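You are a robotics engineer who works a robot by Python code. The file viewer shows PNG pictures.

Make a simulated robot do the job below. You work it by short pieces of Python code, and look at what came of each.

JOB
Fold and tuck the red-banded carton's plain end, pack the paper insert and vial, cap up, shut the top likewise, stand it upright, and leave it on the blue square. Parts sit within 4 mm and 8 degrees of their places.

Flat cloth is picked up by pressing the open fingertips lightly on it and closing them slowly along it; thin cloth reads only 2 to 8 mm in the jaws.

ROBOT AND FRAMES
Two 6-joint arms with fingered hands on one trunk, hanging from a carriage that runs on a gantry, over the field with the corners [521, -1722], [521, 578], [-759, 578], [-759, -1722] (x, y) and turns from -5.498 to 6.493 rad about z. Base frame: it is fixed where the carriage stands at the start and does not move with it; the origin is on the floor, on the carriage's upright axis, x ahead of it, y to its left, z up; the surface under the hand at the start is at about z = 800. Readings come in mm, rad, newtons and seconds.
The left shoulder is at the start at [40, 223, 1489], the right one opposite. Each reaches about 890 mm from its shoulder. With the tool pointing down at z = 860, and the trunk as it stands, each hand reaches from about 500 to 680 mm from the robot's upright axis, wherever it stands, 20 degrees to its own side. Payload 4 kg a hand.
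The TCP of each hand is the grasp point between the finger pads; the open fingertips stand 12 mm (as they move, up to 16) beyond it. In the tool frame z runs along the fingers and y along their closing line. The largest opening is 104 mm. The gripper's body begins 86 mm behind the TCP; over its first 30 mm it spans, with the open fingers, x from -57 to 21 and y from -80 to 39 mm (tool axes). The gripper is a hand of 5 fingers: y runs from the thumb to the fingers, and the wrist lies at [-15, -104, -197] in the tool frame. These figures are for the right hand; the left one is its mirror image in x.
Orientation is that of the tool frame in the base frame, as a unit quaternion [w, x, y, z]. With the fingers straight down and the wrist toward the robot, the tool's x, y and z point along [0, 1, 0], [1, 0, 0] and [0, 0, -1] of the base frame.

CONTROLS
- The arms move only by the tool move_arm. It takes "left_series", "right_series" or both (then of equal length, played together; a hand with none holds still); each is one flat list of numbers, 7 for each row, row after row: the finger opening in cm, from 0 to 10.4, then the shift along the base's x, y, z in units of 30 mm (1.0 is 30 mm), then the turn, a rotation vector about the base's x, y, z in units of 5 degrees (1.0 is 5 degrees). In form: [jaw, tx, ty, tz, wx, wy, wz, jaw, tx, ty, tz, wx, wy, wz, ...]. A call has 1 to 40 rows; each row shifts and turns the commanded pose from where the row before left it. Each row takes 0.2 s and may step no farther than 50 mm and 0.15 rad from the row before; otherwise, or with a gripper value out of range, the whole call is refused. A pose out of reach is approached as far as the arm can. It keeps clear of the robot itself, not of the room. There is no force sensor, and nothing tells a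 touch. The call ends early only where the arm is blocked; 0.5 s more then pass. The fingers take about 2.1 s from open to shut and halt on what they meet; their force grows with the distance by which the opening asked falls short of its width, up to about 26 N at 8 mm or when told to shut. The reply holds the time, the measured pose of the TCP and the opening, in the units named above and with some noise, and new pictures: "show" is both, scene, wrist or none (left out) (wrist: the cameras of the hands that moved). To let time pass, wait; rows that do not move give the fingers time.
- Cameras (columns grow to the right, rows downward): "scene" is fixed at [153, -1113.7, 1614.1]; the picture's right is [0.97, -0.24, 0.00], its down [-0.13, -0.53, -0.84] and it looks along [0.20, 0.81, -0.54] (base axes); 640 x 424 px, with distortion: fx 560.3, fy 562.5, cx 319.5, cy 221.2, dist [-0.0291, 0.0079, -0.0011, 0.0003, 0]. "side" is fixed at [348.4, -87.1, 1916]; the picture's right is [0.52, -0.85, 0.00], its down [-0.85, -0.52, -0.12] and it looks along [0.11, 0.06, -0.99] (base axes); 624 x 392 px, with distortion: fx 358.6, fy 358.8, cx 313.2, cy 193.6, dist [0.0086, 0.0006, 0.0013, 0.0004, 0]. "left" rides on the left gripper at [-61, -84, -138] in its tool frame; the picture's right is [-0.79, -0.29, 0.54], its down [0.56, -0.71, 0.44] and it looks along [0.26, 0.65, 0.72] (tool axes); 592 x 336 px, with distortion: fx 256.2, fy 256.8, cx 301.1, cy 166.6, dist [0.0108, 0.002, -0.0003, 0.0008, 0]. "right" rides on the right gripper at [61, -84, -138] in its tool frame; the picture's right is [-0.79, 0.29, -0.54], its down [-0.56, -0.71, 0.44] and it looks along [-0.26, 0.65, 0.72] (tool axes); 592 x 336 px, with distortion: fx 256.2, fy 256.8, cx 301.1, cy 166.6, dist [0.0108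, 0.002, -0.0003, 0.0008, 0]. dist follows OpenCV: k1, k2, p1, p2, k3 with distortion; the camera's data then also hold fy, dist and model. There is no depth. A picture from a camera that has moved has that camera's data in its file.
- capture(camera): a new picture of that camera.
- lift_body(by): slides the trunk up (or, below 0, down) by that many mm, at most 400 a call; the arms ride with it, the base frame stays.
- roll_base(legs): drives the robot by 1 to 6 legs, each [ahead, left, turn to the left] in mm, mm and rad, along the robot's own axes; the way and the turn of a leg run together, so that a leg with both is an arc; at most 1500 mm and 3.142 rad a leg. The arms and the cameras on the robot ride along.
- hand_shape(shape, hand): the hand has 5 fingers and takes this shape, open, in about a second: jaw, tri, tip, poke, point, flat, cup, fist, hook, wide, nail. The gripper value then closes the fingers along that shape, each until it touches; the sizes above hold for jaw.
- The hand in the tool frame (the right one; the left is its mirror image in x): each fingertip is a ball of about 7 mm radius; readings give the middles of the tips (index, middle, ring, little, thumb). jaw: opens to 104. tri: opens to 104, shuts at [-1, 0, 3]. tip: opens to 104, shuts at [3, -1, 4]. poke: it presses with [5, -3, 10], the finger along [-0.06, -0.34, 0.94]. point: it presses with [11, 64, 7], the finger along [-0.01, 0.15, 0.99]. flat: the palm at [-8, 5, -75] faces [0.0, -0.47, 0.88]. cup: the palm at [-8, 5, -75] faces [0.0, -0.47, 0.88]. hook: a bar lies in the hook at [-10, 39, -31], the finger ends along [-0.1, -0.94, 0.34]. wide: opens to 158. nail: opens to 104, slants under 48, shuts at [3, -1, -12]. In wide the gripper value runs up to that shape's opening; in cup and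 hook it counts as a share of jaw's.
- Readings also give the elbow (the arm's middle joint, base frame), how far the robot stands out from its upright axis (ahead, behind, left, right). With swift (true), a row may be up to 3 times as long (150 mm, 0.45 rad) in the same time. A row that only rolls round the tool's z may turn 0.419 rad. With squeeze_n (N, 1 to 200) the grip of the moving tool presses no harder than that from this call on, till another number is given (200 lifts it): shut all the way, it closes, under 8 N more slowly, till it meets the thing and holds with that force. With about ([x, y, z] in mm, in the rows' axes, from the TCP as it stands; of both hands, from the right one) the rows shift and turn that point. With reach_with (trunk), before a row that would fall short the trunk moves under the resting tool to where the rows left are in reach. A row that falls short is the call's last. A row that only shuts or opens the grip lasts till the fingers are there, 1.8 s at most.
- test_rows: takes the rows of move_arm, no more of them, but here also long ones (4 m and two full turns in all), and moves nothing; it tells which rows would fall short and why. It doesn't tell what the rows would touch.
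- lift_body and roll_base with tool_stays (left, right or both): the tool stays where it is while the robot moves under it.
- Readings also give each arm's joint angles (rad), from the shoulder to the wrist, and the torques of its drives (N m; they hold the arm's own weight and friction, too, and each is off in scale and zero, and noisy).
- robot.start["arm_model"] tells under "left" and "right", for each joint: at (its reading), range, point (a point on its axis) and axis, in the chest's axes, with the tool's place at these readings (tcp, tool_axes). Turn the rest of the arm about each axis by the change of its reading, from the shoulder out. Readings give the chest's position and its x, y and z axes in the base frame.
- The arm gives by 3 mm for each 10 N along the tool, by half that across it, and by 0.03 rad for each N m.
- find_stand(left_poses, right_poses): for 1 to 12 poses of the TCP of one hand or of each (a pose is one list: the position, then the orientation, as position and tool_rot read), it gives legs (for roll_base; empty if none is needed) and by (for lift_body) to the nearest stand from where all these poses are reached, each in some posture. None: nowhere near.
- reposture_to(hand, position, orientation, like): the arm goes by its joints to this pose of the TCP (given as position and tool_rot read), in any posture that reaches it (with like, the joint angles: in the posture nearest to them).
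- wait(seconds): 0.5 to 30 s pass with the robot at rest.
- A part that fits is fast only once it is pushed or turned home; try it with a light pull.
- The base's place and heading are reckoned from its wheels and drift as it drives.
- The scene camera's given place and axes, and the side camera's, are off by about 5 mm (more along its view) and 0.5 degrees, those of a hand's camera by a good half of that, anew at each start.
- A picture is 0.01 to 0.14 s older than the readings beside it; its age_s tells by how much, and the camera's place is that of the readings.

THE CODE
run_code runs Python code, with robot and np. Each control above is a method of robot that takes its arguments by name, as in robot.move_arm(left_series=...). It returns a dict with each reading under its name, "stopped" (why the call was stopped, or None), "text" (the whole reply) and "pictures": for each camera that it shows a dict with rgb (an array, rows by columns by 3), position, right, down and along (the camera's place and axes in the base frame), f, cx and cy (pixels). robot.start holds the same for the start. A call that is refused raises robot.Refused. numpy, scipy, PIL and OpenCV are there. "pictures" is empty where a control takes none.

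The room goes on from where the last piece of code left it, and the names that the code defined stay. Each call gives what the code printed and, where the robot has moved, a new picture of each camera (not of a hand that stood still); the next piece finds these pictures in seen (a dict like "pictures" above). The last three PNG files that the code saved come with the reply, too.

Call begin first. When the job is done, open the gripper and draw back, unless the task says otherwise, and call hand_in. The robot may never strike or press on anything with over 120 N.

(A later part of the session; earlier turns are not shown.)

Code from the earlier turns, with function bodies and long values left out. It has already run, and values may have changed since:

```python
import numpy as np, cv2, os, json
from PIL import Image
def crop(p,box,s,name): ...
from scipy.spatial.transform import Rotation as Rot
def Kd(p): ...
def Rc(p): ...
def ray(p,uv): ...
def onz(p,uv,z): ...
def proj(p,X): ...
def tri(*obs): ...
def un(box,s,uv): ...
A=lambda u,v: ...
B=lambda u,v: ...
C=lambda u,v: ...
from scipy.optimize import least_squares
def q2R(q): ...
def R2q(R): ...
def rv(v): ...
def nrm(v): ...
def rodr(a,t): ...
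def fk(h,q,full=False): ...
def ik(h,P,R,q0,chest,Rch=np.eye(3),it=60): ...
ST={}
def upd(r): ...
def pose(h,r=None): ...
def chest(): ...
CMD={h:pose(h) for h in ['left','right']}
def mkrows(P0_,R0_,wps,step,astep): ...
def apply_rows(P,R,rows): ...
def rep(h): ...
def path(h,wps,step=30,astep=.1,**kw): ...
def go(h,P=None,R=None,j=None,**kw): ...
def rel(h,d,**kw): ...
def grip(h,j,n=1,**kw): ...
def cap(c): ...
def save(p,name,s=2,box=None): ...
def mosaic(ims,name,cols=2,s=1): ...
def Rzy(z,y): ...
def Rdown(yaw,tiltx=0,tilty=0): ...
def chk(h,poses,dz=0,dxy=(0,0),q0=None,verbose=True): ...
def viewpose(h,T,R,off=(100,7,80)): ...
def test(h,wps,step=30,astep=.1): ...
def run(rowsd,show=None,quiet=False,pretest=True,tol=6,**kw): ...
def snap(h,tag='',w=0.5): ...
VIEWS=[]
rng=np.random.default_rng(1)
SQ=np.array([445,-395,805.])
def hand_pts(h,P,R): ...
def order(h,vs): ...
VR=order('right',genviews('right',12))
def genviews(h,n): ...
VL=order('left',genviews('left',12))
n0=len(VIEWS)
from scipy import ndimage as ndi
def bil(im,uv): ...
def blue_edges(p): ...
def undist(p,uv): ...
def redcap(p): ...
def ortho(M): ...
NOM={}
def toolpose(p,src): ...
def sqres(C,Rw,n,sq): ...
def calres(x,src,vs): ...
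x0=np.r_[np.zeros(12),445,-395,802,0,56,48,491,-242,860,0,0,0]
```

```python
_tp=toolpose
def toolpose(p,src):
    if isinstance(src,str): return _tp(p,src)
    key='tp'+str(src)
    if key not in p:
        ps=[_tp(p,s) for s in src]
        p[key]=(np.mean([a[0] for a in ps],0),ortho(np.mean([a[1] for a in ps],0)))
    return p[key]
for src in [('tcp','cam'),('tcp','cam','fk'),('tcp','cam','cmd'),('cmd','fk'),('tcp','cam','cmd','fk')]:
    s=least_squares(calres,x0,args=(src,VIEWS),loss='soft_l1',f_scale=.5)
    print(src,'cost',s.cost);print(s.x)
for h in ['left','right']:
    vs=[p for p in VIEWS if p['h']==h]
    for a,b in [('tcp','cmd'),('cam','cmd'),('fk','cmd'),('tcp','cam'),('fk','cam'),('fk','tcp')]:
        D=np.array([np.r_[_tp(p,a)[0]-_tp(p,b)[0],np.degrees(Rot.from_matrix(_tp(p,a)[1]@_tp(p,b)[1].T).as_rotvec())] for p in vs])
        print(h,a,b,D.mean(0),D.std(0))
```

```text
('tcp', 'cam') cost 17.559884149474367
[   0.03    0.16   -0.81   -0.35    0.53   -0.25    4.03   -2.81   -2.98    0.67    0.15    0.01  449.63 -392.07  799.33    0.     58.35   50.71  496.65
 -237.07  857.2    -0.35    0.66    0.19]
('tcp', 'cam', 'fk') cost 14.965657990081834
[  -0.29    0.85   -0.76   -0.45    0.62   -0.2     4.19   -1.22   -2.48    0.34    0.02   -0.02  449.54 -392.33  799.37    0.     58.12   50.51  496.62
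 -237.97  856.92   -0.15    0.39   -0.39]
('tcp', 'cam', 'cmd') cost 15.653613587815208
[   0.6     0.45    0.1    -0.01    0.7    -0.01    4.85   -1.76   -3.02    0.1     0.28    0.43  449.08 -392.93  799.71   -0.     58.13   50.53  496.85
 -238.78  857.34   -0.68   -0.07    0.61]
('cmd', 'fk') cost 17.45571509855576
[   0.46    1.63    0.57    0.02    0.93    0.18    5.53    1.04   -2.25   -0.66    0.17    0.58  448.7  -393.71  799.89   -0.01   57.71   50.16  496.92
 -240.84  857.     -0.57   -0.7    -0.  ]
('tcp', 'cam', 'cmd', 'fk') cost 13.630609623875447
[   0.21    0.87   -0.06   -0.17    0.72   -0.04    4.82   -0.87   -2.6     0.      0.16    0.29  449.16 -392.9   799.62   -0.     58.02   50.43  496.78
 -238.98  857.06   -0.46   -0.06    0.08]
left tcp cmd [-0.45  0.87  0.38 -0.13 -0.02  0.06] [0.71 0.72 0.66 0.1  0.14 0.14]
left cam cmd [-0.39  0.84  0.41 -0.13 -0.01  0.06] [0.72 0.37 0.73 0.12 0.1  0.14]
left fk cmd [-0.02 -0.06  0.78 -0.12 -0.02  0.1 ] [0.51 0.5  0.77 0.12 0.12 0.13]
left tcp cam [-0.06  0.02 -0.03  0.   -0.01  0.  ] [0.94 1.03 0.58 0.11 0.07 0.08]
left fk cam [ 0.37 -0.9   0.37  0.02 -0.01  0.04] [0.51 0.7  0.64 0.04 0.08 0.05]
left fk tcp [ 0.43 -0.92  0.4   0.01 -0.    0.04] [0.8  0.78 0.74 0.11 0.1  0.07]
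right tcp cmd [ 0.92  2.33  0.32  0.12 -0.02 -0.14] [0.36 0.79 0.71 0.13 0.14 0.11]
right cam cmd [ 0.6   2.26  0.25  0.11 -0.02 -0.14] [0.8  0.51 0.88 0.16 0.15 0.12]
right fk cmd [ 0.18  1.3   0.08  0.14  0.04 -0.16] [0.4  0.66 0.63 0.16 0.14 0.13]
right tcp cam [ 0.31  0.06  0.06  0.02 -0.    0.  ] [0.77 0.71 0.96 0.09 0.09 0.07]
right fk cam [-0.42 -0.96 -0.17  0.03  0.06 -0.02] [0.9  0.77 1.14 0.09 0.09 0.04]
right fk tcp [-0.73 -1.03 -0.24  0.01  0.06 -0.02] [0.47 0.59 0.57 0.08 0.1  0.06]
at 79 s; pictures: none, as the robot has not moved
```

```python
SRC=('tcp','cam','cmd','fk')
def calres2(y,vs):
    x=y[:24].copy();x[14]=800.;out=[[y[14]-800]]
    for k,p in enumerate(vs):
        i=0 if p['h']=='left' else 6
        P,R=toolpose(p,SRC);d=y[24+6*k:30+6*k]
        P=P+d[:3];R=rv(d[3:]/100)@R
        C=P+R@(NOM[p['h']][0]+x[i:i+3]);Rw=R@NOM[p['h']][1]@rv(x[i+3:i+6]/100)
        if p['h']=='left': C=C+x[21:24]
        out.append(sqres(C,Rw,p['be'],x[12:18])*np.sqrt(8/len(p['be']))/.2)
        c=Rw.T@(x[18:21]-C);out.append((c[:2]/c[2]-p['rc'])*256/.5)
        out.append(d[:3]/.45);out.append(d[3:]/.12)
    out.append(x[0:3]/3);out.append(x[6:9]/3);out.append(x[21:24]/.7);out.append(x[3:6]/.5);out.append(x[9:12]/.5)
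    return np.concatenate(out)
s2=least_squares(calres2,np.r_[s.x,np.zeros(6*len(VIEWS))],args=(VIEWS,),loss='soft_l1',f_scale=1.5,max_nfev=25)
x=s2.x;print(s2.cost,x[:24]);print(x[24:].reshape(-1,6).std(0))
cov=np.linalg.inv(s2.jac.T@s2.jac);print(np.sqrt(np.diag(cov))[:24])
CAL={'left':(NOM['left'][0]+x[0:3],NOM['left'][1]@rv(x[3:6]/100)),'right':(NOM['right'][0]+x[6:9],NOM['right'][1]@rv(x[9:12]/100))}
def setcam(p,P,R):
    if 'raw' not in p: p['raw']={k:p[k] for k in ['position','right','down','along']}
    C=P+R@CAL[p['h']][0];Rw=R@CAL[p['h']][1]
    p['position']=C;p['right'],p['down'],p['along']=Rw.T;p['P']=P;p['R']=R
for k,p in enumerate(VIEWS):
    P,R=toolpose(p,SRC);d=x[24+6*k:30+6*k]
    setcam(p,P+d[:3]+(x[21:24] if p['h']=='left' else 0),rv(d[3:]/100)@R)
CV=list(VIEWS)
def snap(h,tag='',w=0.5):
    if w: upd(robot.wait(seconds=w))
    p=cap(h); p['tcp']=pose(h); p['cmd']=CMD[h]; p['h']=h; p['tag']=tag; p['q']=list(ST[h+'_joint angles']); p['chest']=chest()
    p['tips']=np.array(ST[h+'_fingertips']); setcam(p,*toolpose(p,SRC)); VIEWS.append(p); return p
def gridcrop(p,box,s,name=None,step=10,gain=1.0,draw=None):
    im=p['rgb'];x0,y0,x1,y1=[int(v) for v in box]
    x0=max(x0,0);y0=max(y0,0);x1=min(x1,im.shape[1]);y1=min(y1,im.shape[0])
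    c=cv2.resize(np.clip(im[y0:y1,x0:x1].astype(float)*gain,0,255).astype(np.uint8),None,fx=s,fy=s,interpolation=cv2.INTER_CUBIC)
    f=lambda uv:(np.array(uv,float)-[x0,y0]+.5)*s-.5
    if draw:
        for pts,col in draw:
            uv=f(proj(p,pts))
            if len(uv)==1: cv2.circle(c,tuple(int(round(a)) for a in uv[0]),3,col,-1)
            else: cv2.polylines(c,[np.round(uv*16).astype(np.int32)],False,col,1,cv2.LINE_AA,4)
    if step:
        for u in range((x0//step+1)*step,x1,step):
            X=int(f((u,0))[0]);cv2.line(c,(X,0),(X,6),(255,255,0),1)
            if u%(2*step)==0:cv2.putText(c,str(u),(X-12,18),0,.4,(255,255,0),1)
        for v in range((y0//step+1)*step,y1,step):
            Y=int(f((0,v))[1]);cv2.line(c,(0,Y),(6,Y),(255,255,0),1)
            if v%(2*step)==0:cv2.putText(c,str(v),(8,Y+4),0,.4,(255,255,0),1)
    if name: Image.fromarray(c).save(name)
    return c
gridcrop(CV[9],(20,20,220,220),5,'a.png',gain=1.2);gridcrop(CV[12],(400,100,592,300),5,'b.png',gain=1.5);gridcrop(CV[19],(392,120,592,260),6,'c.png',gain=1.5)
```

```text
115.03514326778979 [  -0.34    0.18    1.04    0.04    0.47   -0.17    4.05   -0.71   -2.17    0.25   -0.04    0.23  449.24 -392.88  800.      0.     57.92   50.34  496.38
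 -239.03  857.23   -0.09   -0.15    0.11]
[0.17 0.23 0.18 0.03 0.03 0.02]
[0.82 0.8  1.21 0.21 0.18 0.15 0.74 0.73 1.18 0.23 0.22 0.2  0.37 0.39 1.   0.   0.22 0.19 0.55 0.67 0.31 0.5  0.56 0.58]
at 79 s; pictures: a.png, b.png, c.png
```

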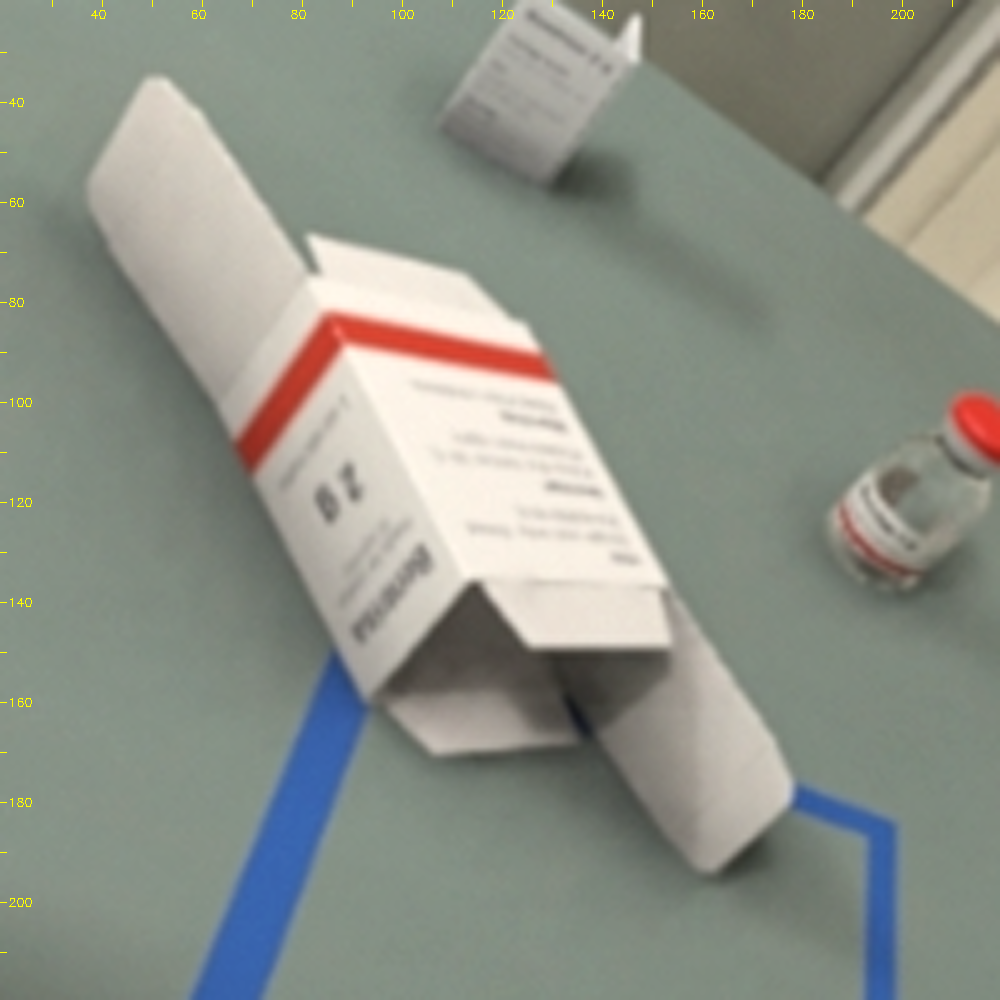

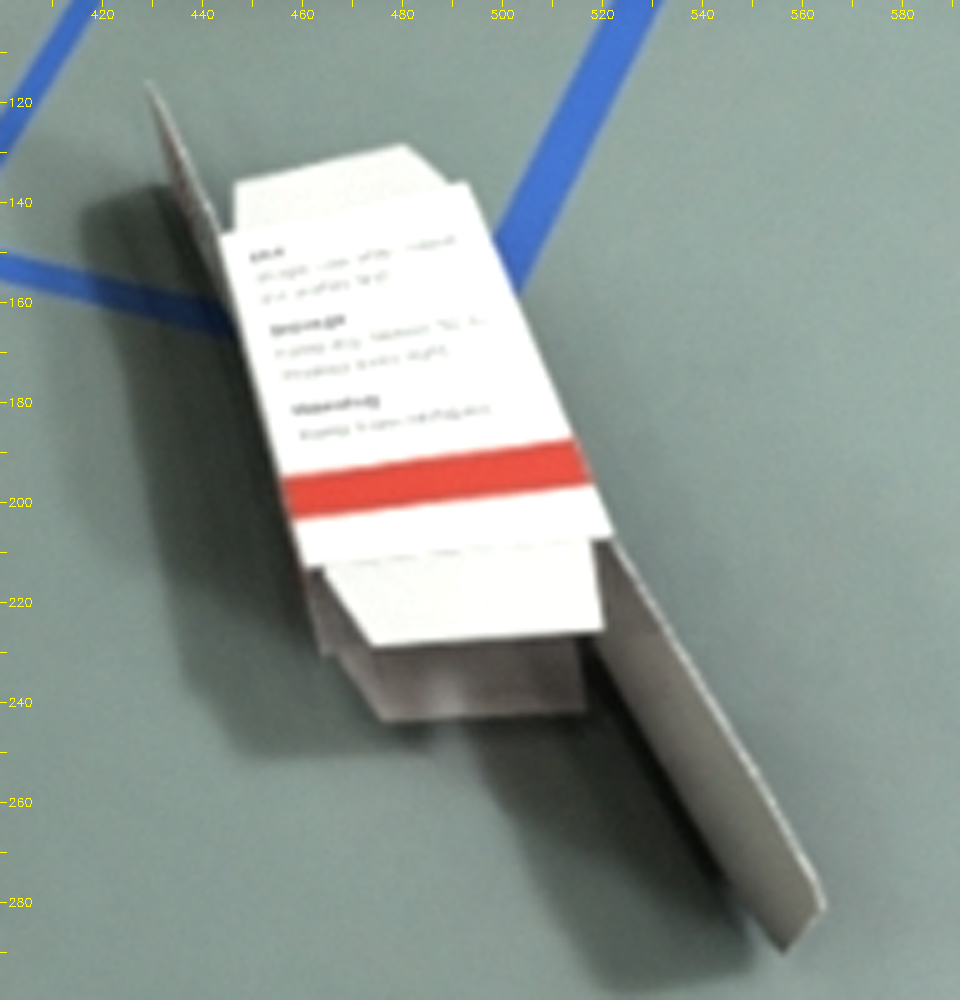

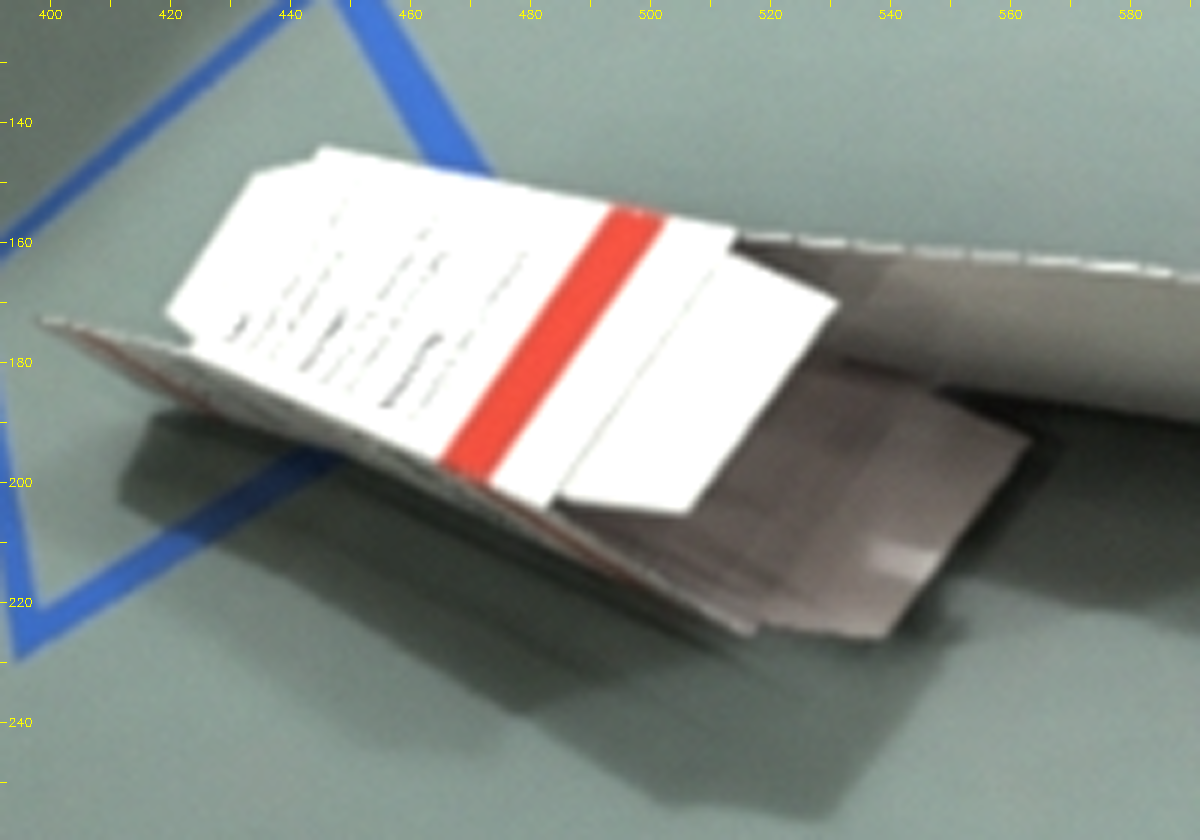

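```python
a=lambda u,v:(CV[9],un((20,20),5,(u,v)))
b=lambda u,v:(CV[12],un((400,100),5,(u,v)))
c=lambda u,v:(CV[19],un((392,120),6,(u,v)))
D=dict(TFU=(a(476,580),b(467,183),c(323,146)),TBU=(a(667,586),b(222,234),c(190,350)),BFU=(a(309,276),b(612,535),c(737,230)),BBU=(a(527,323),b(307,568),c(547,511)),
 tdF=(a(530,648),b(405,144),c(253,175)),tdB=(a(671,647),b(235,183),c(165,313)),bdF=(a(307,233),b(604,629),c(839,302)),bdB=(a(468,274),b(373,645),c(690,514)),BBD=(b(324,655),c(752,636)),
 blU=(a(165,77),b(826,908)),blD=(a(87,185),b(783,952)),tlU=(a(795,790),b(148,80),c(37,317)),bd2F=(b(584,711),c(1031,440)),bd2B=(b(383,721),c(884,638)))
X={}
for n,o in D.items():
    X[n],e=tri(*o);print(n,X[n],e)
ctr=(X['TFU']+X['TBU']+X['BFU']+X['BBU'])/4
Z=X['TFU']+X['TBU']-X['BFU']-X['BBU'];Z[2]=0;Z=nrm(Z)
Xc=np.cross(Z,[0,0,1.]);Yc=np.cross(Z,Xc)
print(ctr,Z,Xc,Yc,np.degrees(np.arctan2(Z[1],Z[0])))
Rcar=np.array([Xc,Yc,Z]).T;Pcar=np.r_[ctr[:2],(ctr[2]+800)/2]
for n in X: print(n,Rcar.T@(X[n]-Pcar))
print(Rcar.T@(onz(*a(369,704),800)-Pcar))
```

```text
TFU [ 398.4  -354.7   838.15] [0.76 0.37 0.46]
TBU [ 429.58 -334.62  838.15] [0.19 0.21 0.04]
BFU [ 362.25 -298.25  837.71] [0.15 0.15 0.24]
BBU [ 394.07 -277.39  837.83] [0.39 0.24 0.24]
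tdF [ 410.3  -362.54  835.93] [0.17 0.19 0.35]
tdB [ 433.02 -347.99  835.92] [0.13 0.11 0.03]
bdF [ 359.27 -284.49  836.11] [0.16 0.09 0.1 ]
bdB [ 382.35 -269.91  836.13] [0.62 0.18 0.52]
BBD [ 393.77 -277.58  800.56] [0. 0.]
blU [ 332.24 -259.86  834.27] [1.02 1.02]
blD [ 331.55 -260.66  805.01] [0.03 0.03]
tlU [ 459.74 -370.91  834.6 ] [0.73 0.1  0.76]
bd2F [ 359.4  -284.35  802.25] [0.12 0.12]
bd2B [ 382.02 -270.12  801.88] [0.04 0.04]
[ 396.07 -316.24  837.96] [ 0.53 -0.85  0.  ] [-0.85 -0.53  0.  ] [ 0. -0. -1.] -57.77436240425445
TFU [ 18.54 -19.17  33.78]
TBU [-18.54 -19.17  33.42]
BFU [ 19.02 -18.73 -33.26]
BBU [-19.02 -18.85 -33.94]
tdF [ 12.66 -16.95  46.75]
tdB [-14.32 -16.94  46.56]
bdF [ 14.2  -17.13 -46.48]
bdB [-13.09 -17.15 -46.52]
BBD [-18.66  18.42 -33.93]
blU [ 23.93 -15.29 -81.74]
blD [ 24.94  13.97 -81.43]
tlU [-24.7  -15.62  80.2 ]
bd2F [ 14.02  16.73 -46.54]
bd2B [-12.71  17.1  -46.51]
[17.94 18.98 33.91]
at 79 s; pictures: none, as the robot has not moved
```

```python
def onplane(p,uv,P,n):
    o,v=ray(p,uv);return o+v*((P-o)@n)/(v@n)
n=np.cross(X['blU']-X['BFU'],[0,0,1.]);n=nrm(n)
for uv in [(200,110),(108,240),(165,77),(148,78),(87,185),(90,205),(309,276),(217,402)]:
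    print(uv,Rcar.T@(onplane(*a(*uv),X['BFU'],n)-Pcar))
ims=[]
for k in [4,6,19,20,9,12]:
    u=proj(CV[k],[496,-239,830])[0]
    ims.append(gridcrop(CV[k],(u[0]-45,u[1]-45,u[0]+45,u[1]+45),5,gain=1.3,draw=[([[496.4+r*np.cos(t),-239+r*np.sin(t),z] for t in np.linspace(0,2*np.pi,30)],(0,255,255)) for r,z in [(15,800),(15,836),(11,860)]]))
mosaic(ims,'a.png',3)
go('left',np.array([400,-100,1000.]),Rdown(-30))
IV=[]
for P,R in [([400,-30,960.],Rdown(-10)),([430,-50,930.],Rdown(-40)),([450,-110,935.],Rdown(-80)),([380,-30,935.],Rdown(5,-15))]:
    try:
        go('left',np.array(P),R);IV.append(snap('left'))
    except RuntimeError as e: print(e)
mosaic(IV,'b.png',2,1.4)
```

```text
(200, 110) [ 22.75 -18.81 -70.09]
(108, 240) [ 23.04  18.61 -72.88]
(165, 77) [ 23.75 -16.15 -79.93]
(148, 78) [ 24.06 -12.57 -82.96]
(87, 185) [ 24.06  15.32 -83.01]
(90, 205) [ 23.78  17.55 -80.23]
(309, 276) [ 19.   -18.84 -33.03]
(217, 402) [ 19.11  17.69 -34.17]
left P [ 399.4  -98.6 1000.8] err [-0.6  1.4  0.8] rot err deg [-0.1  -0.06  0.16] w 99.0 q [0.138, 0.007, 0.0, 1.74, 0.325, -1.311, -0.515]
left P [398.8 -28.9 960.8] err [-1.2  1.1  0.8] rot err deg [-0.42 -0.21  0.02] w 99.0 q [0.079, 0.108, 0.0, 1.637, 0.23, -1.077, -0.192]
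left P [428.5 -49.1 931.1] err [-1.5  0.9  1.1] rot err deg [ 0.1  -0.21 -0.2 ] w 99.0 q [0.269, 0.155, 0.0, 1.351, 0.609, -1.154, -0.827]
left P [ 450.5 -108.8  935.9] err [0.5 1.2 0.9] rot err deg [-0.23 -0.02  0.1 ] w 99.0 q [0.592, 0.077, 0.0, 0.909, 0.714, -1.442, -1.513]
left P [380.4 -28.8 936.6] err [0.4 1.2 1.6] rot err deg [-0.07 -0.21 -0.03] w 99.0 q [-0.115, 0.017, 0.0, 1.616, -0.099, -0.597, 0.148]
at 92 s; pictures: scene, left, side, a.png, b.png
```

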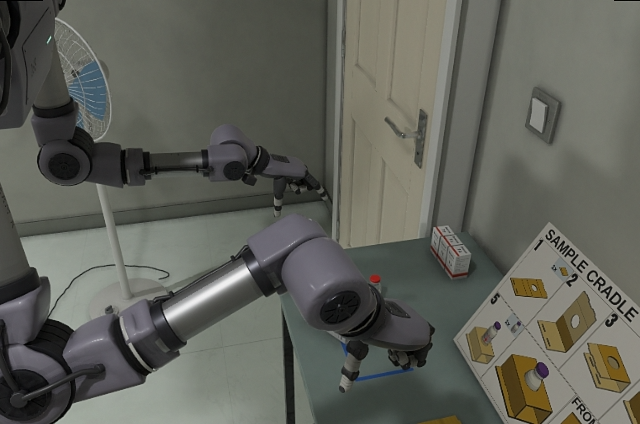

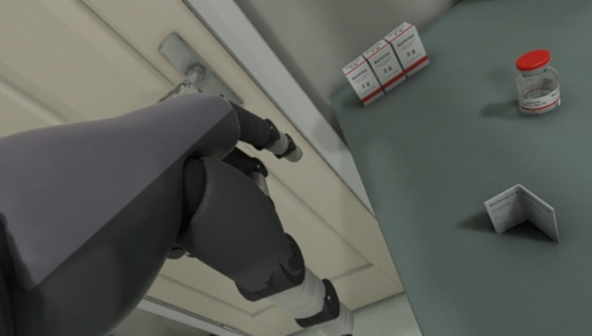

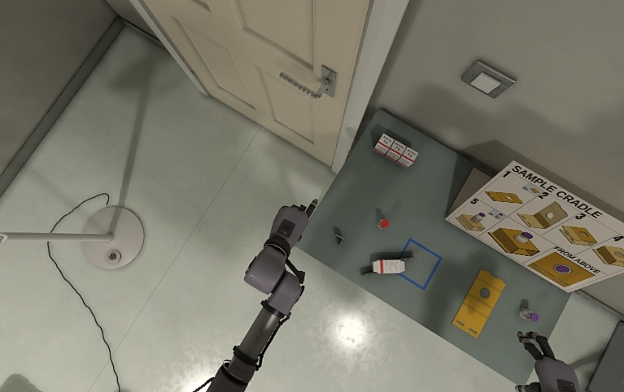

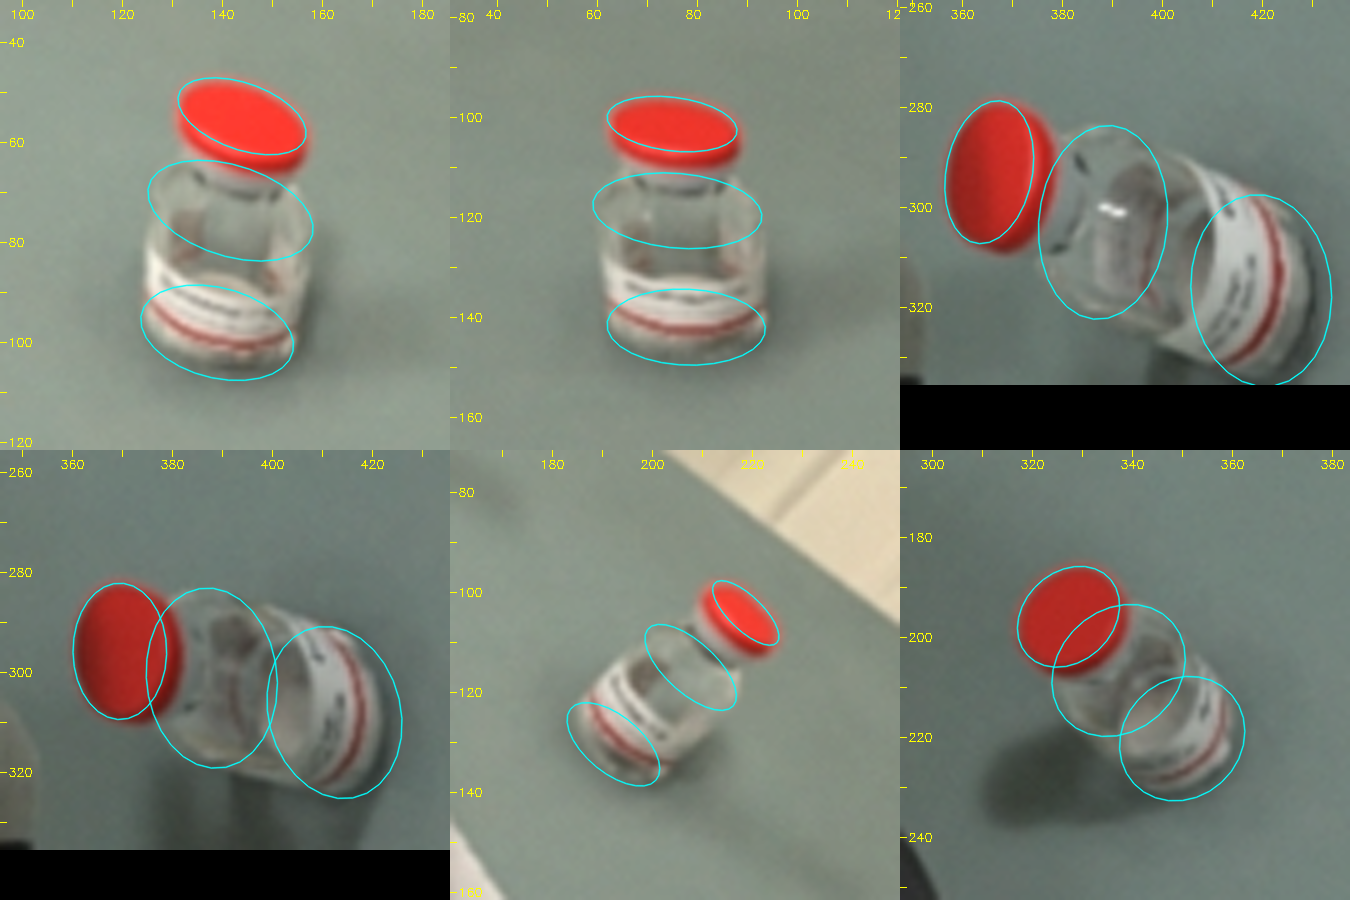

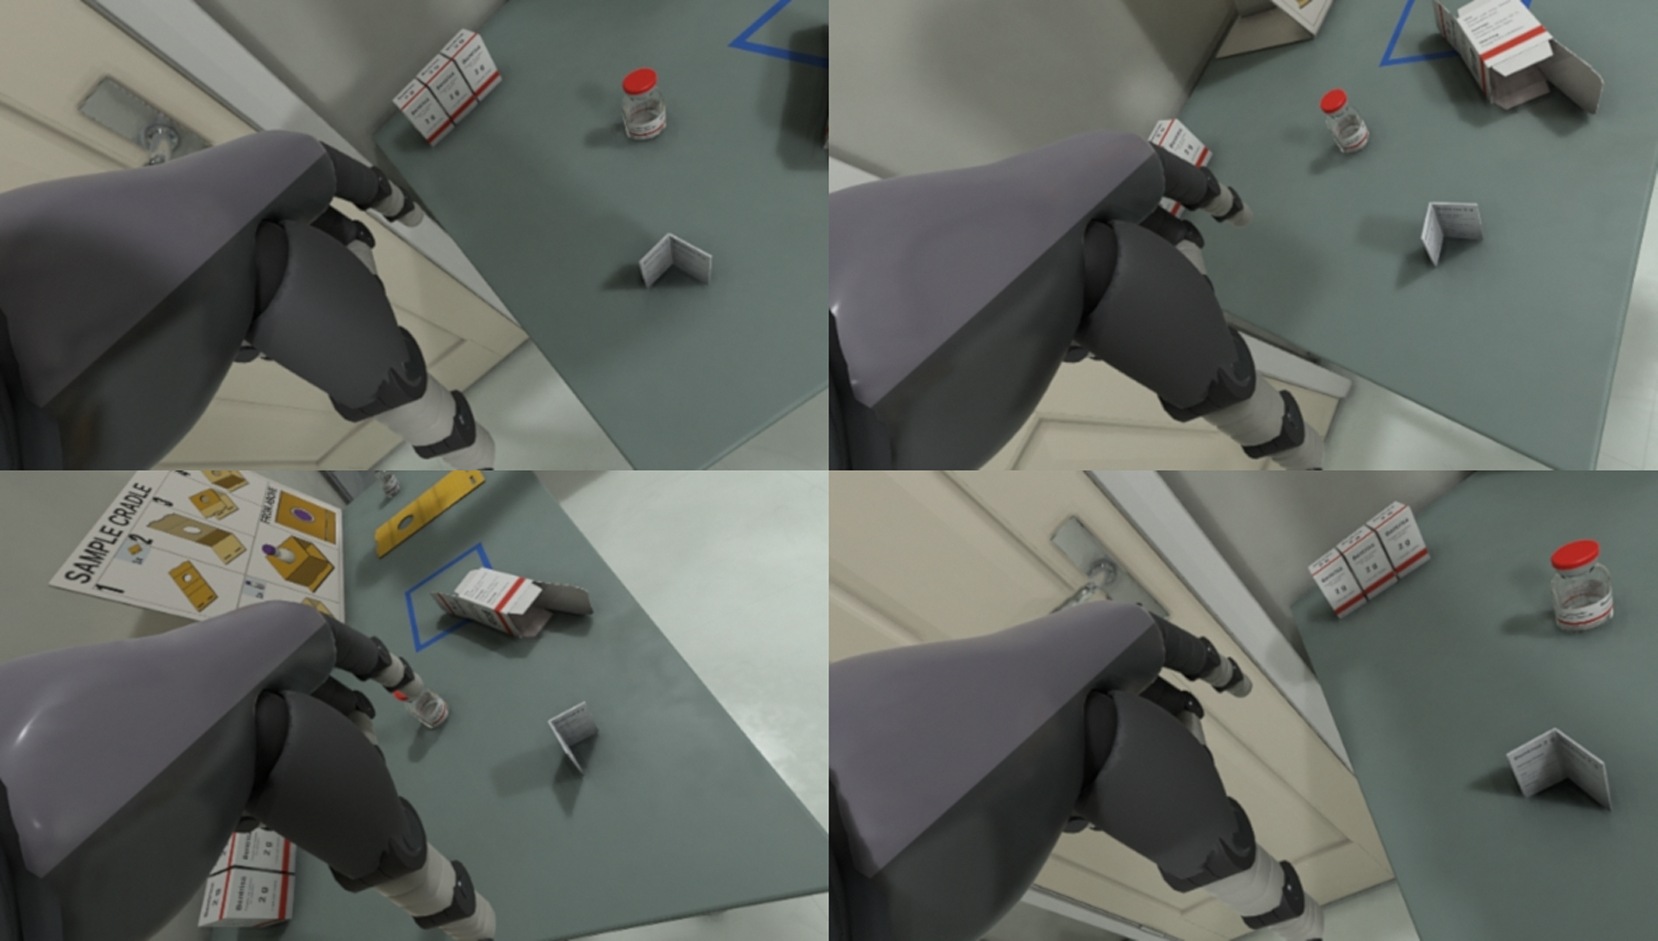

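```python
ims=[];IB=[]
for p in IV+[CV[9],CV[1]]:
    u=proj(p,[392,-145,825])[0];bx=(int(u[0]-45),max(0,int(u[1]-45)));bx=(max(0,bx[0]),bx[1]);IB.append(bx)
    ims.append(gridcrop(p,(bx[0],bx[1],bx[0]+90,bx[1]+90),6,gain=1.5))
print(IB)
mosaic(ims,'a.png',3)
```

```text
[(426, 144), (389, 125), (363, 153), (463, 169), (90, 0), (0, 36)]
at 92 s; pictures: a.png
```

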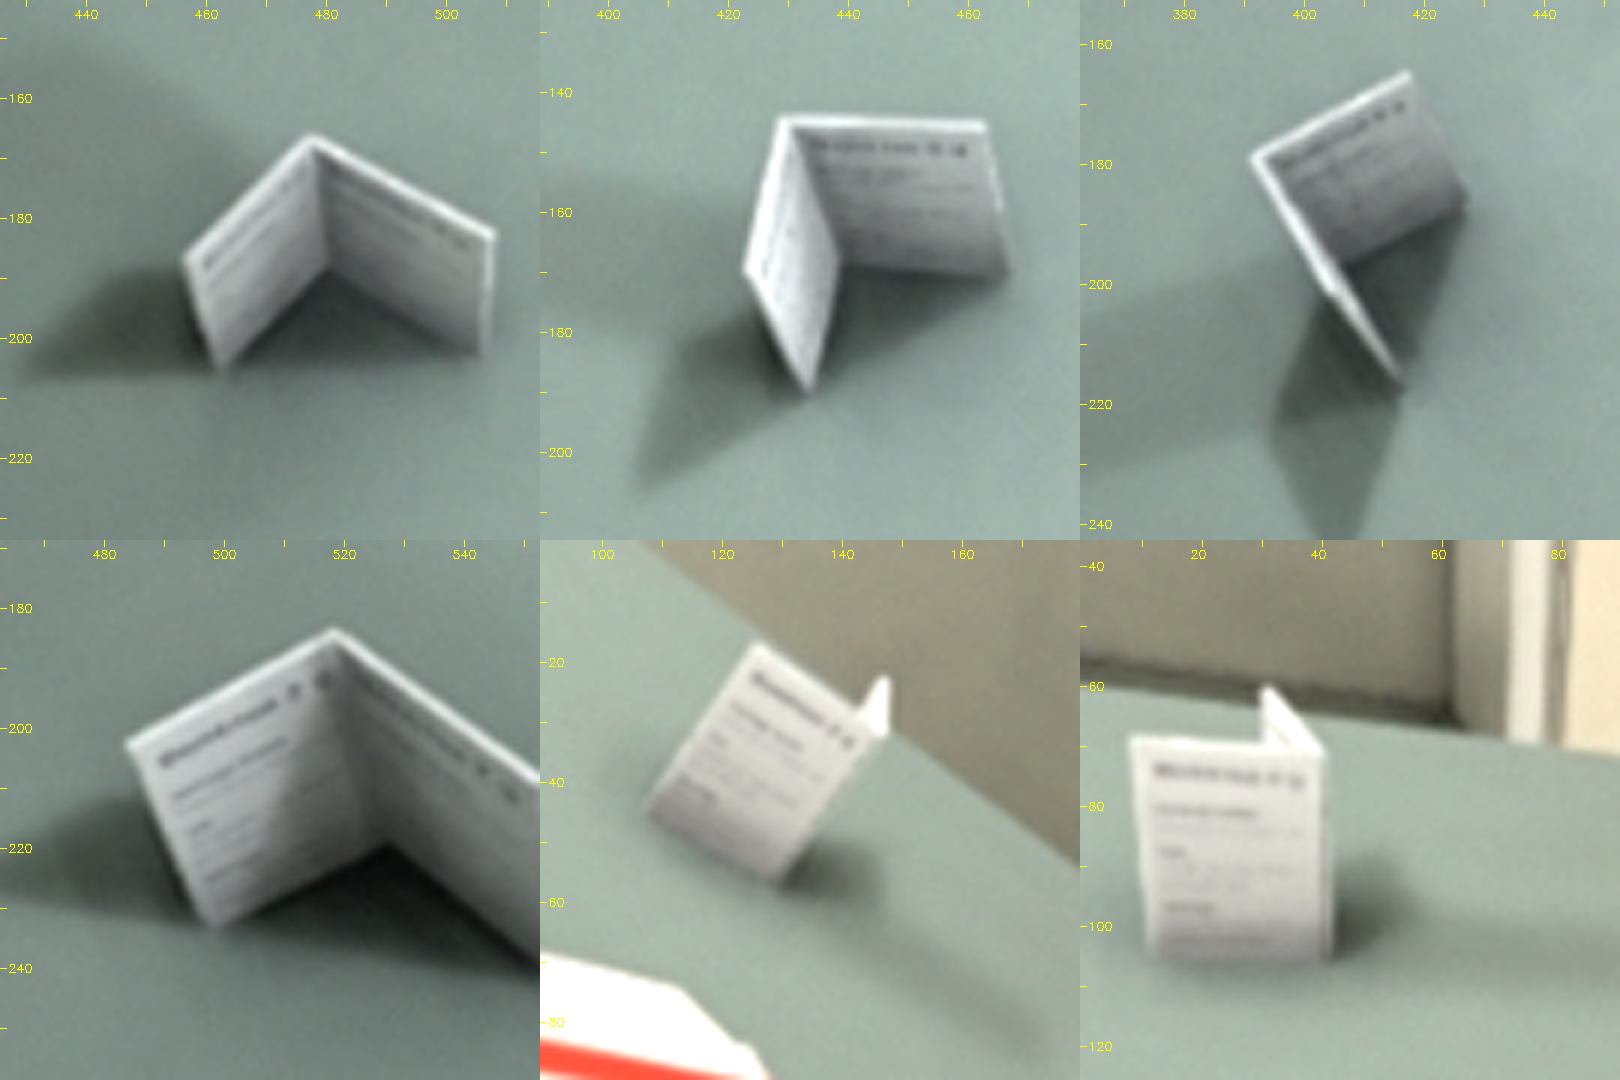

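```python
pp=IV+[CV[9],CV[1]]
def o_(k,u,v): return (pp[k],un(IB[k],6,(u-540*(k%3),v-540*(k//3))))
I={}
for n,o in dict(corner=(o_(0,312,141),o_(1,786,123),o_(2,1257,158),o_(3,335,635),o_(4,884,733),o_(5,1322,750)),
  endA=(o_(0,186,260),o_(1,747,272),o_(2,1333,293),o_(3,129,744),o_(4,885,678),o_(5,1267,688)),
  endB=(o_(0,494,235),o_(1,986,126),o_(2,1410,75),o_(4,755,645),o_(5,1130,738)),
  botA=(o_(0,220,370),o_(1,808,392),o_(3,214,927)),botB=(o_(0,482,354),o_(1,1009,275),o_(2,1468,203),o_(4,645,815),o_(5,1149,955))).items():
    I[n],e=tri(*o);print(n,I[n],e)
for k in ['endA','endB']:
    d=I[k]-I['corner'];print(np.linalg.norm(d),np.degrees(np.arctan2(d[1],d[0])))
```

```text
corner [ 396.52 -158.55  847.87] [0.29 0.06 0.12 0.27 0.17 0.17]
endA [ 394.22 -133.71  847.89] [0.14 0.36 0.19 0.33 0.46 0.29]
endB [ 371.31 -161.53  847.65] [0.28 0.28 0.05 0.06 0.47]
botA [ 393.8  -134.16  800.52] [0.6  0.32 0.36]
botB [ 371.66 -161.08  799.94] [0.29 0.36 0.51 0.6  0.96]
24.950718409447077 95.29850725259173
25.388649548381444 -173.2599339349547
at 92 s; pictures: none, as the robot has not moved
```

```python
def Rside(h,yaw,pitch,roll=0):
    # tool z at compass yaw, pitched down; index side up
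    y=np.radians(yaw);p=np.radians(pitch)
    z=np.array([np.cos(y)*np.cos(p),np.sin(y)*np.cos(p),-np.sin(p)])
    up=nrm(np.array([0,0,1.])-z*z[2])
    x=up if h=='right' else -up
    return np.array([x,np.cross(z,x),z]).T@rv([0,0,np.radians(roll)])
PR=np.array([380,-410,1040.])
chk('right',[(PR,Rside('right',80,30))])
PL=np.array([420,-270,1090.])
chk('left',[(PL,Rside('left',-70,40)),(PL,Rdown(-70))])
```

```text
[ 380. -410. 1040.] [-0.1  -0.06  0.    1.85  0.78 -0.9   0.31] e 0.000 m 0.13 | path e 0.000 m 0.13
   [ 420. -270. 1090.] [ 0.01 -0.19  0.    1.92  0.15 -1.04  0.44] e 0.401 m 0.00 | path e 0.401 m 0.00
   [ 420. -270. 1090.] [ 0.43 -0.19  0.    1.63  0.27 -1.77 -1.03] e 0.342 m 0.00 | path e 0.342 m 0.00
at 92 s; pictures: none, as the robot has not moved
```

```python
PR=np.array([440,-385,1000.]);PL=np.array([450,-215,1020.])
chk('right',[(PR,Rside('right',80,30))])
chk('left',[(PL,Rside('left',-70,40)),(PL,Rdown(-70))])
go('right',np.array([380,-520,1020.]),Rside('right',60,50))
go('right',PR,Rside('right',80,30),3.8)
go('left',PL+[0,60,0],Rdown(-70))
upd(robot.hand_shape(shape='tri',hand='left'));grip('left',7.0,2)
go('left',PL,Rdown(-70))
mosaic([snap('left'),snap('right')],'a.png',1,2)
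```

```text
[ 440. -385. 1000.] [ 0.09 -0.1   0.    1.52  0.83 -0.8   0.18] e 0.000 m 0.09 | path e 0.000 m 0.09
   [ 450. -215. 1020.] [ 0.07 -0.16  0.    1.65  0.39 -0.81  0.45] e 0.000 m 0.03 | path e 0.000 m 0.03
   [ 450. -215. 1020.] [ 0.47 -0.16  0.    1.36  0.45 -1.56 -1.11] e 0.000 m 0.03 | path e 0.000 m 0.03
right P [ 380.9 -517.3 1020.5] err [0.9 2.7 0.5] rot err deg [ 0.06  0.11 -0.33] w 103.0 q [-0.147, -0.068, 0.0, 1.909, 0.134, -0.874, 0.696]
right P [ 441.2 -381.5 1001.4] err [1.2 3.5 1.4] rot err deg [ 0.2   0.09 -0.25] w 38.4 q [0.096, -0.101, 0.0, 1.524, 0.819, -0.798, 0.194]
left P [ 449.4 -151.8 1019.9] err [-0.6  3.2 -0.1] rot err deg [ 0.02 -0.11  0.04] w 99.0 q [0.469, -0.016, 0.0, 1.382, 0.586, -1.592, -1.126]
left P [ 449.6 -152.  1020. ] err [-0.4  3.   0. ] rot err deg [ 0.02 -0.11  0.15] w 71.8 q [0.469, -0.016, 0.0, 1.382, 0.586, -1.59, -1.124]
left P [ 449.2 -212.7 1020.4] err [-0.8  2.3  0.4] rot err deg [ 0.13 -0.09  0.15] w 71.9 q [0.469, -0.154, 0.0, 1.367, 0.449, -1.562, -1.108]
at 104 s; pictures: scene, right, left, side, a.png
```

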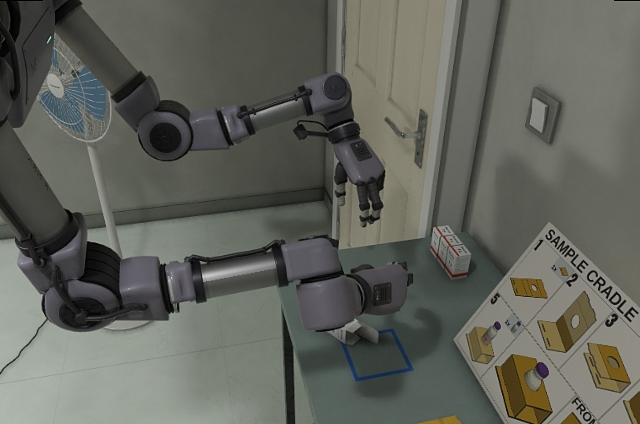

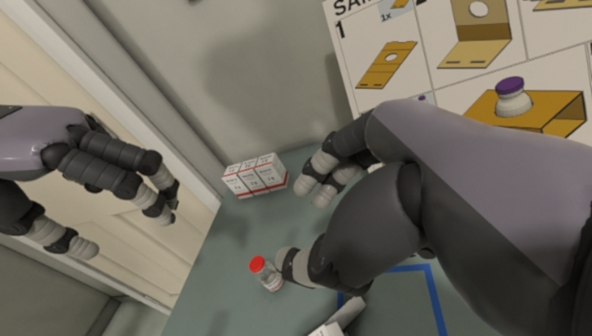

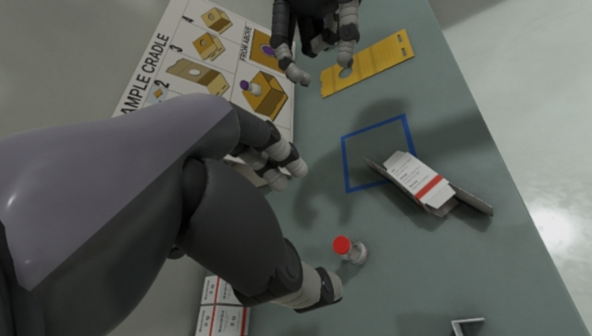

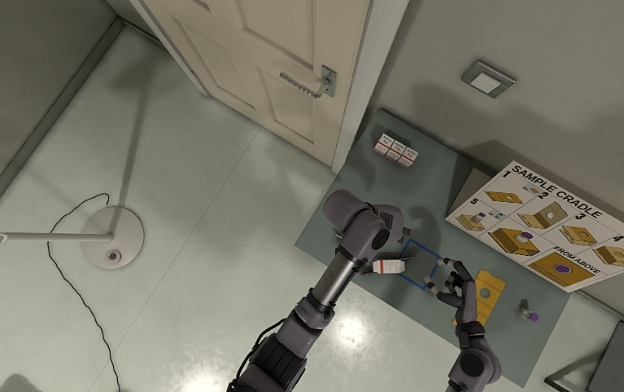

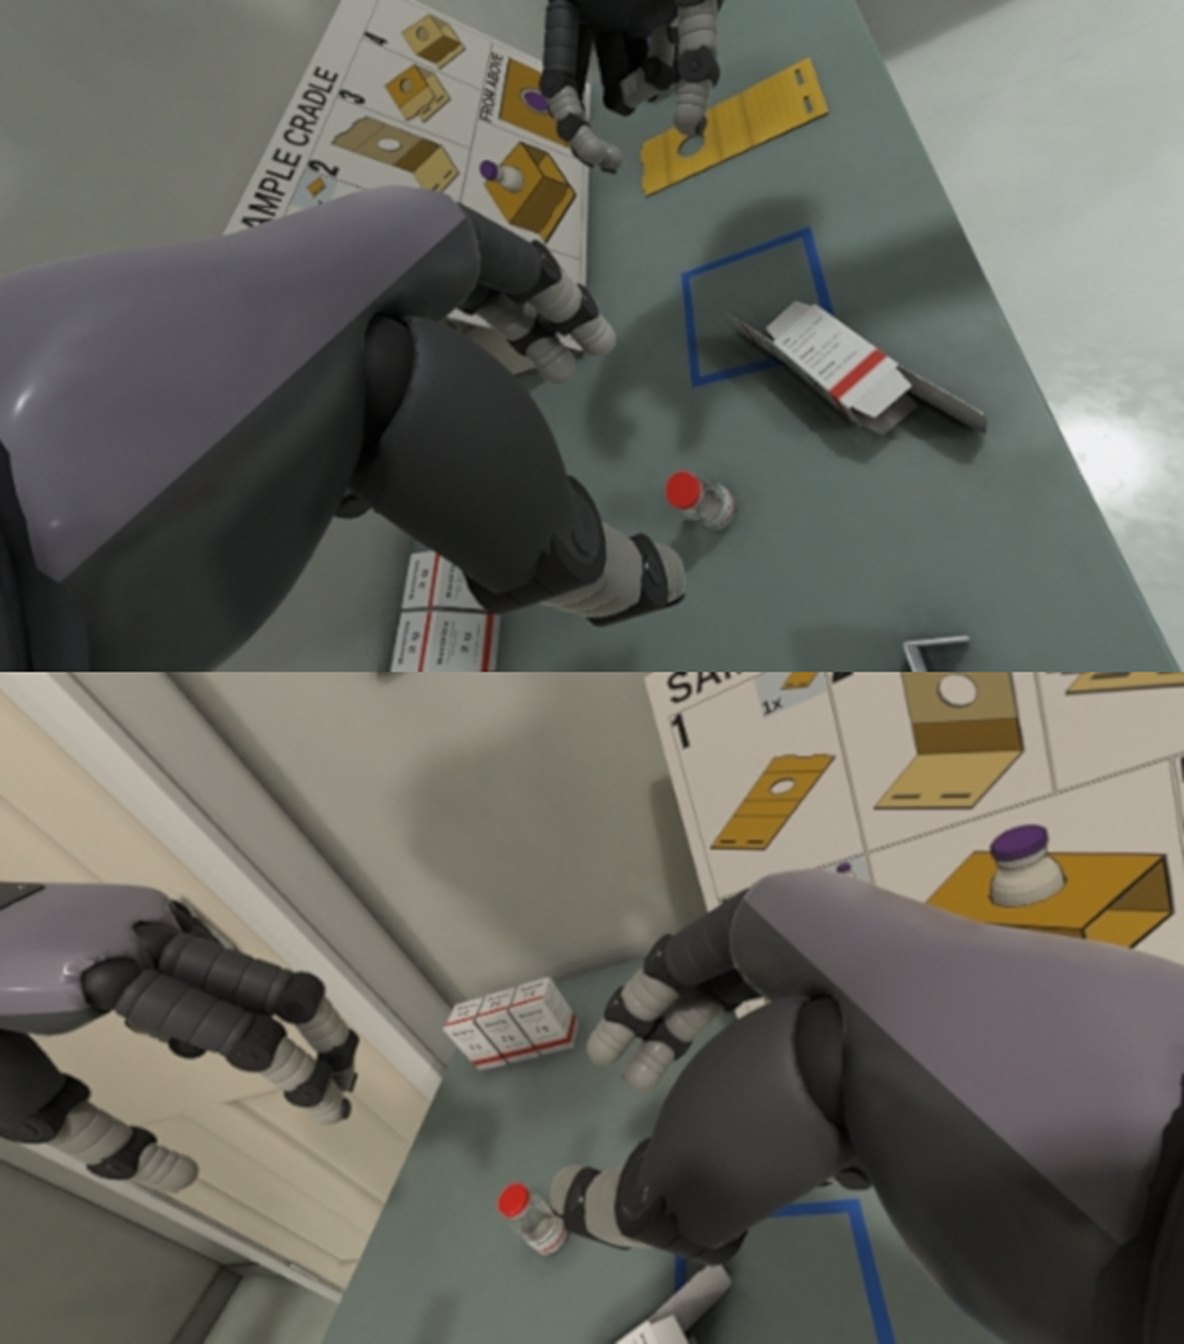

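```python
go('left',np.array([490,-200,985.]),Rdown(-22))
def toolnow(h):
    p={'h':h,'tcp':pose(h),'cmd':CMD[h],'q':list(ST[h+'_joint angles']),'chest':chest()}
    return toolpose(p,('tcp','cmd','fk'))
def circ(c,r,p,n=24):
    o=np.array(p['position']);v=nrm(c-o);a=nrm(np.cross(v,[0.1,0.2,1]));b=np.cross(v,a)
    return [c+r*(a*np.cos(t)+b*np.sin(t)) for t in np.linspace(0,2*np.pi,n)]
def tipdraw(h,p,idx=(0,1,4),col=(0,255,0)):
    P,R=toolnow(h);return [(circ(P+R@np.array(ST[h+'_fingertips'][i]),7,p),col) for i in idx]
ims=[]
for sh,j in [('tri',3.8),('tri',10.4),('poke',10.4),('tip',10.4),('point',10.4),('jaw',3.8)]:
    upd(robot.hand_shape(shape=sh,hand='left'));grip('left',j,2,quiet=True)
    p=snap('right');P,R=toolnow('left')
    dr=tipdraw('left',p)
    for y in range(-60,81,20): dr.append(([P+R@[-8,y,z] for z in (-80,-40,0,20)],(0,200,255) if y else (255,0,0)))
    for z in range(-80,21,20): dr.append(([P+R@[-8,y,z] for y in (-60,0,80)],(0,200,255) if z else (255,0,0)))
    ims.append(gridcrop(p,(60,60,290,260),2.5,gain=1.4,draw=dr,step=0))
mosaic(ims,'a.png',3)
```

```text
left hand would fall short: row 8, 9 (row 8: the arm would meet the robot's body; short by 5.0 mm and 0.07 rad; another posture of the arm reaches the last pose; with reach_with the robot looks for a place from which the rows are in reach)
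left fingertips at the last pose, as now bent (base frame): [[525.0, -222.0, 982.0], [532.0, -205.0, 982.0], [492.0, -171.0, 1041.0], [495.0, -155.0, 1048.0], [449.0, -182.0, 983.0]]
Traceback (most recent call last):
  File "code22", line 2, in <module>
    go('left',np.array([490,-200,985.]),Rdown(-22))
    ~~^^^^^^^^^^^^^^^^^^^^^^^^^^^^^^^^^^^^^^^^^^^^^
  File "code5", line 46, in go
    def go(h,P=None,R=None,j=None,**kw): return path(h,[(P,R,j)],**kw)
                                                ~~~~^^^^^^^^^^^^^^^^^^
  File "code5", line 45, in path
    return run({h:mkrows(*CMD[h],wps,step,astep)},**kw)
  File "code10", line 14, in run
    print(t['text']); raise RuntimeError('would fall short')
                      ^^^^^^^^^^^^^^^^^^^^^^^^^^^^^^^^^^^^^^
RuntimeError: would fall short
at 104 s; pictures: scene, side
```

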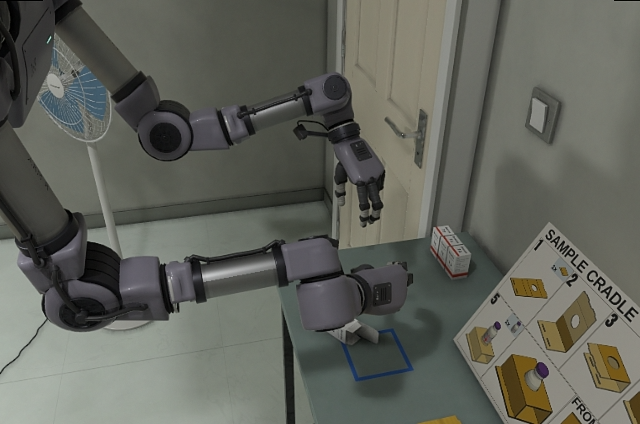

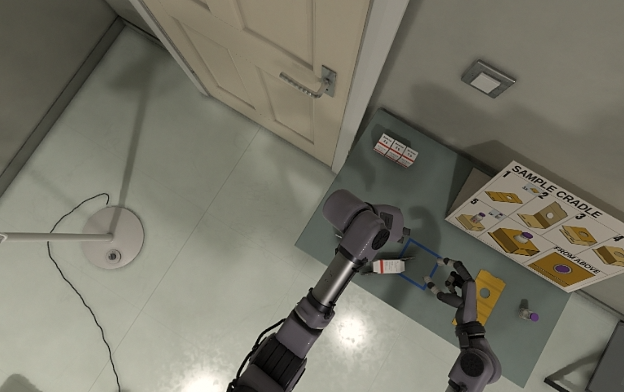

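```python
go('left',np.array([490,-178,1010.]),Rdown(-22))
def toolnow(h):
    p={'h':h,'tcp':pose(h),'cmd':CMD[h],'q':list(ST[h+'_joint angles']),'chest':chest()}
    return toolpose(p,('tcp','cmd','fk'))
def circ(c,r,p,n=24):
    o=np.array(p['position']);v=nrm(c-o);a=nrm(np.cross(v,[0.1,0.2,1]));b=np.cross(v,a)
    return [c+r*(a*np.cos(t)+b*np.sin(t)) for t in np.linspace(0,2*np.pi,n)]
def tipdraw(h,p,idx=(0,1,4),col=(0,255,0)):
    P,R=toolnow(h);return [(circ(P+R@np.array(ST[h+'_fingertips'][i]),7,p),col) for i in idx]
ims=[];HS=[]
for sh,j in [('tri',3.8),('tri',10.4),('poke',10.4),('tip',10.4),('point',10.4),('jaw',3.8)]:
    upd(robot.hand_shape(shape=sh,hand='left'));grip('left',j,2,quiet=True)
    p=snap('right');P,R=toolnow('left');HS.append((p,P,R,sh,j,ST['left_fingertips']))
    dr=tipdraw('left',p)
    for y in range(-60,81,20): dr.append(([P+R@[-8,y,z] for z in (-80,-40,0,20)],(0,200,255) if y else (255,0,0)))
    for z in range(-80,21,20): dr.append(([P+R@[-8,y,z] for y in (-60,0,80)],(0,200,255) if z else (255,0,0)))
    u=proj(p,P+R@[0,0,-30])[0]
    ims.append(gridcrop(p,(u[0]-85,u[1]-85,u[0]+85,u[1]+85),3.5,gain=1.5,draw=dr,step=0))
mosaic(ims,'a.png',3)
```

```text
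left P [ 489.4 -177.4 1012. ] err [-0.6  0.6  2. ] rot err deg [-0.06 -0.32  0.14] w 71.9 q [0.382, -0.209, 0.0, 1.386, 0.028, -1.157, -0.37]
at 122 s; pictures: scene, left, side, a.png
```

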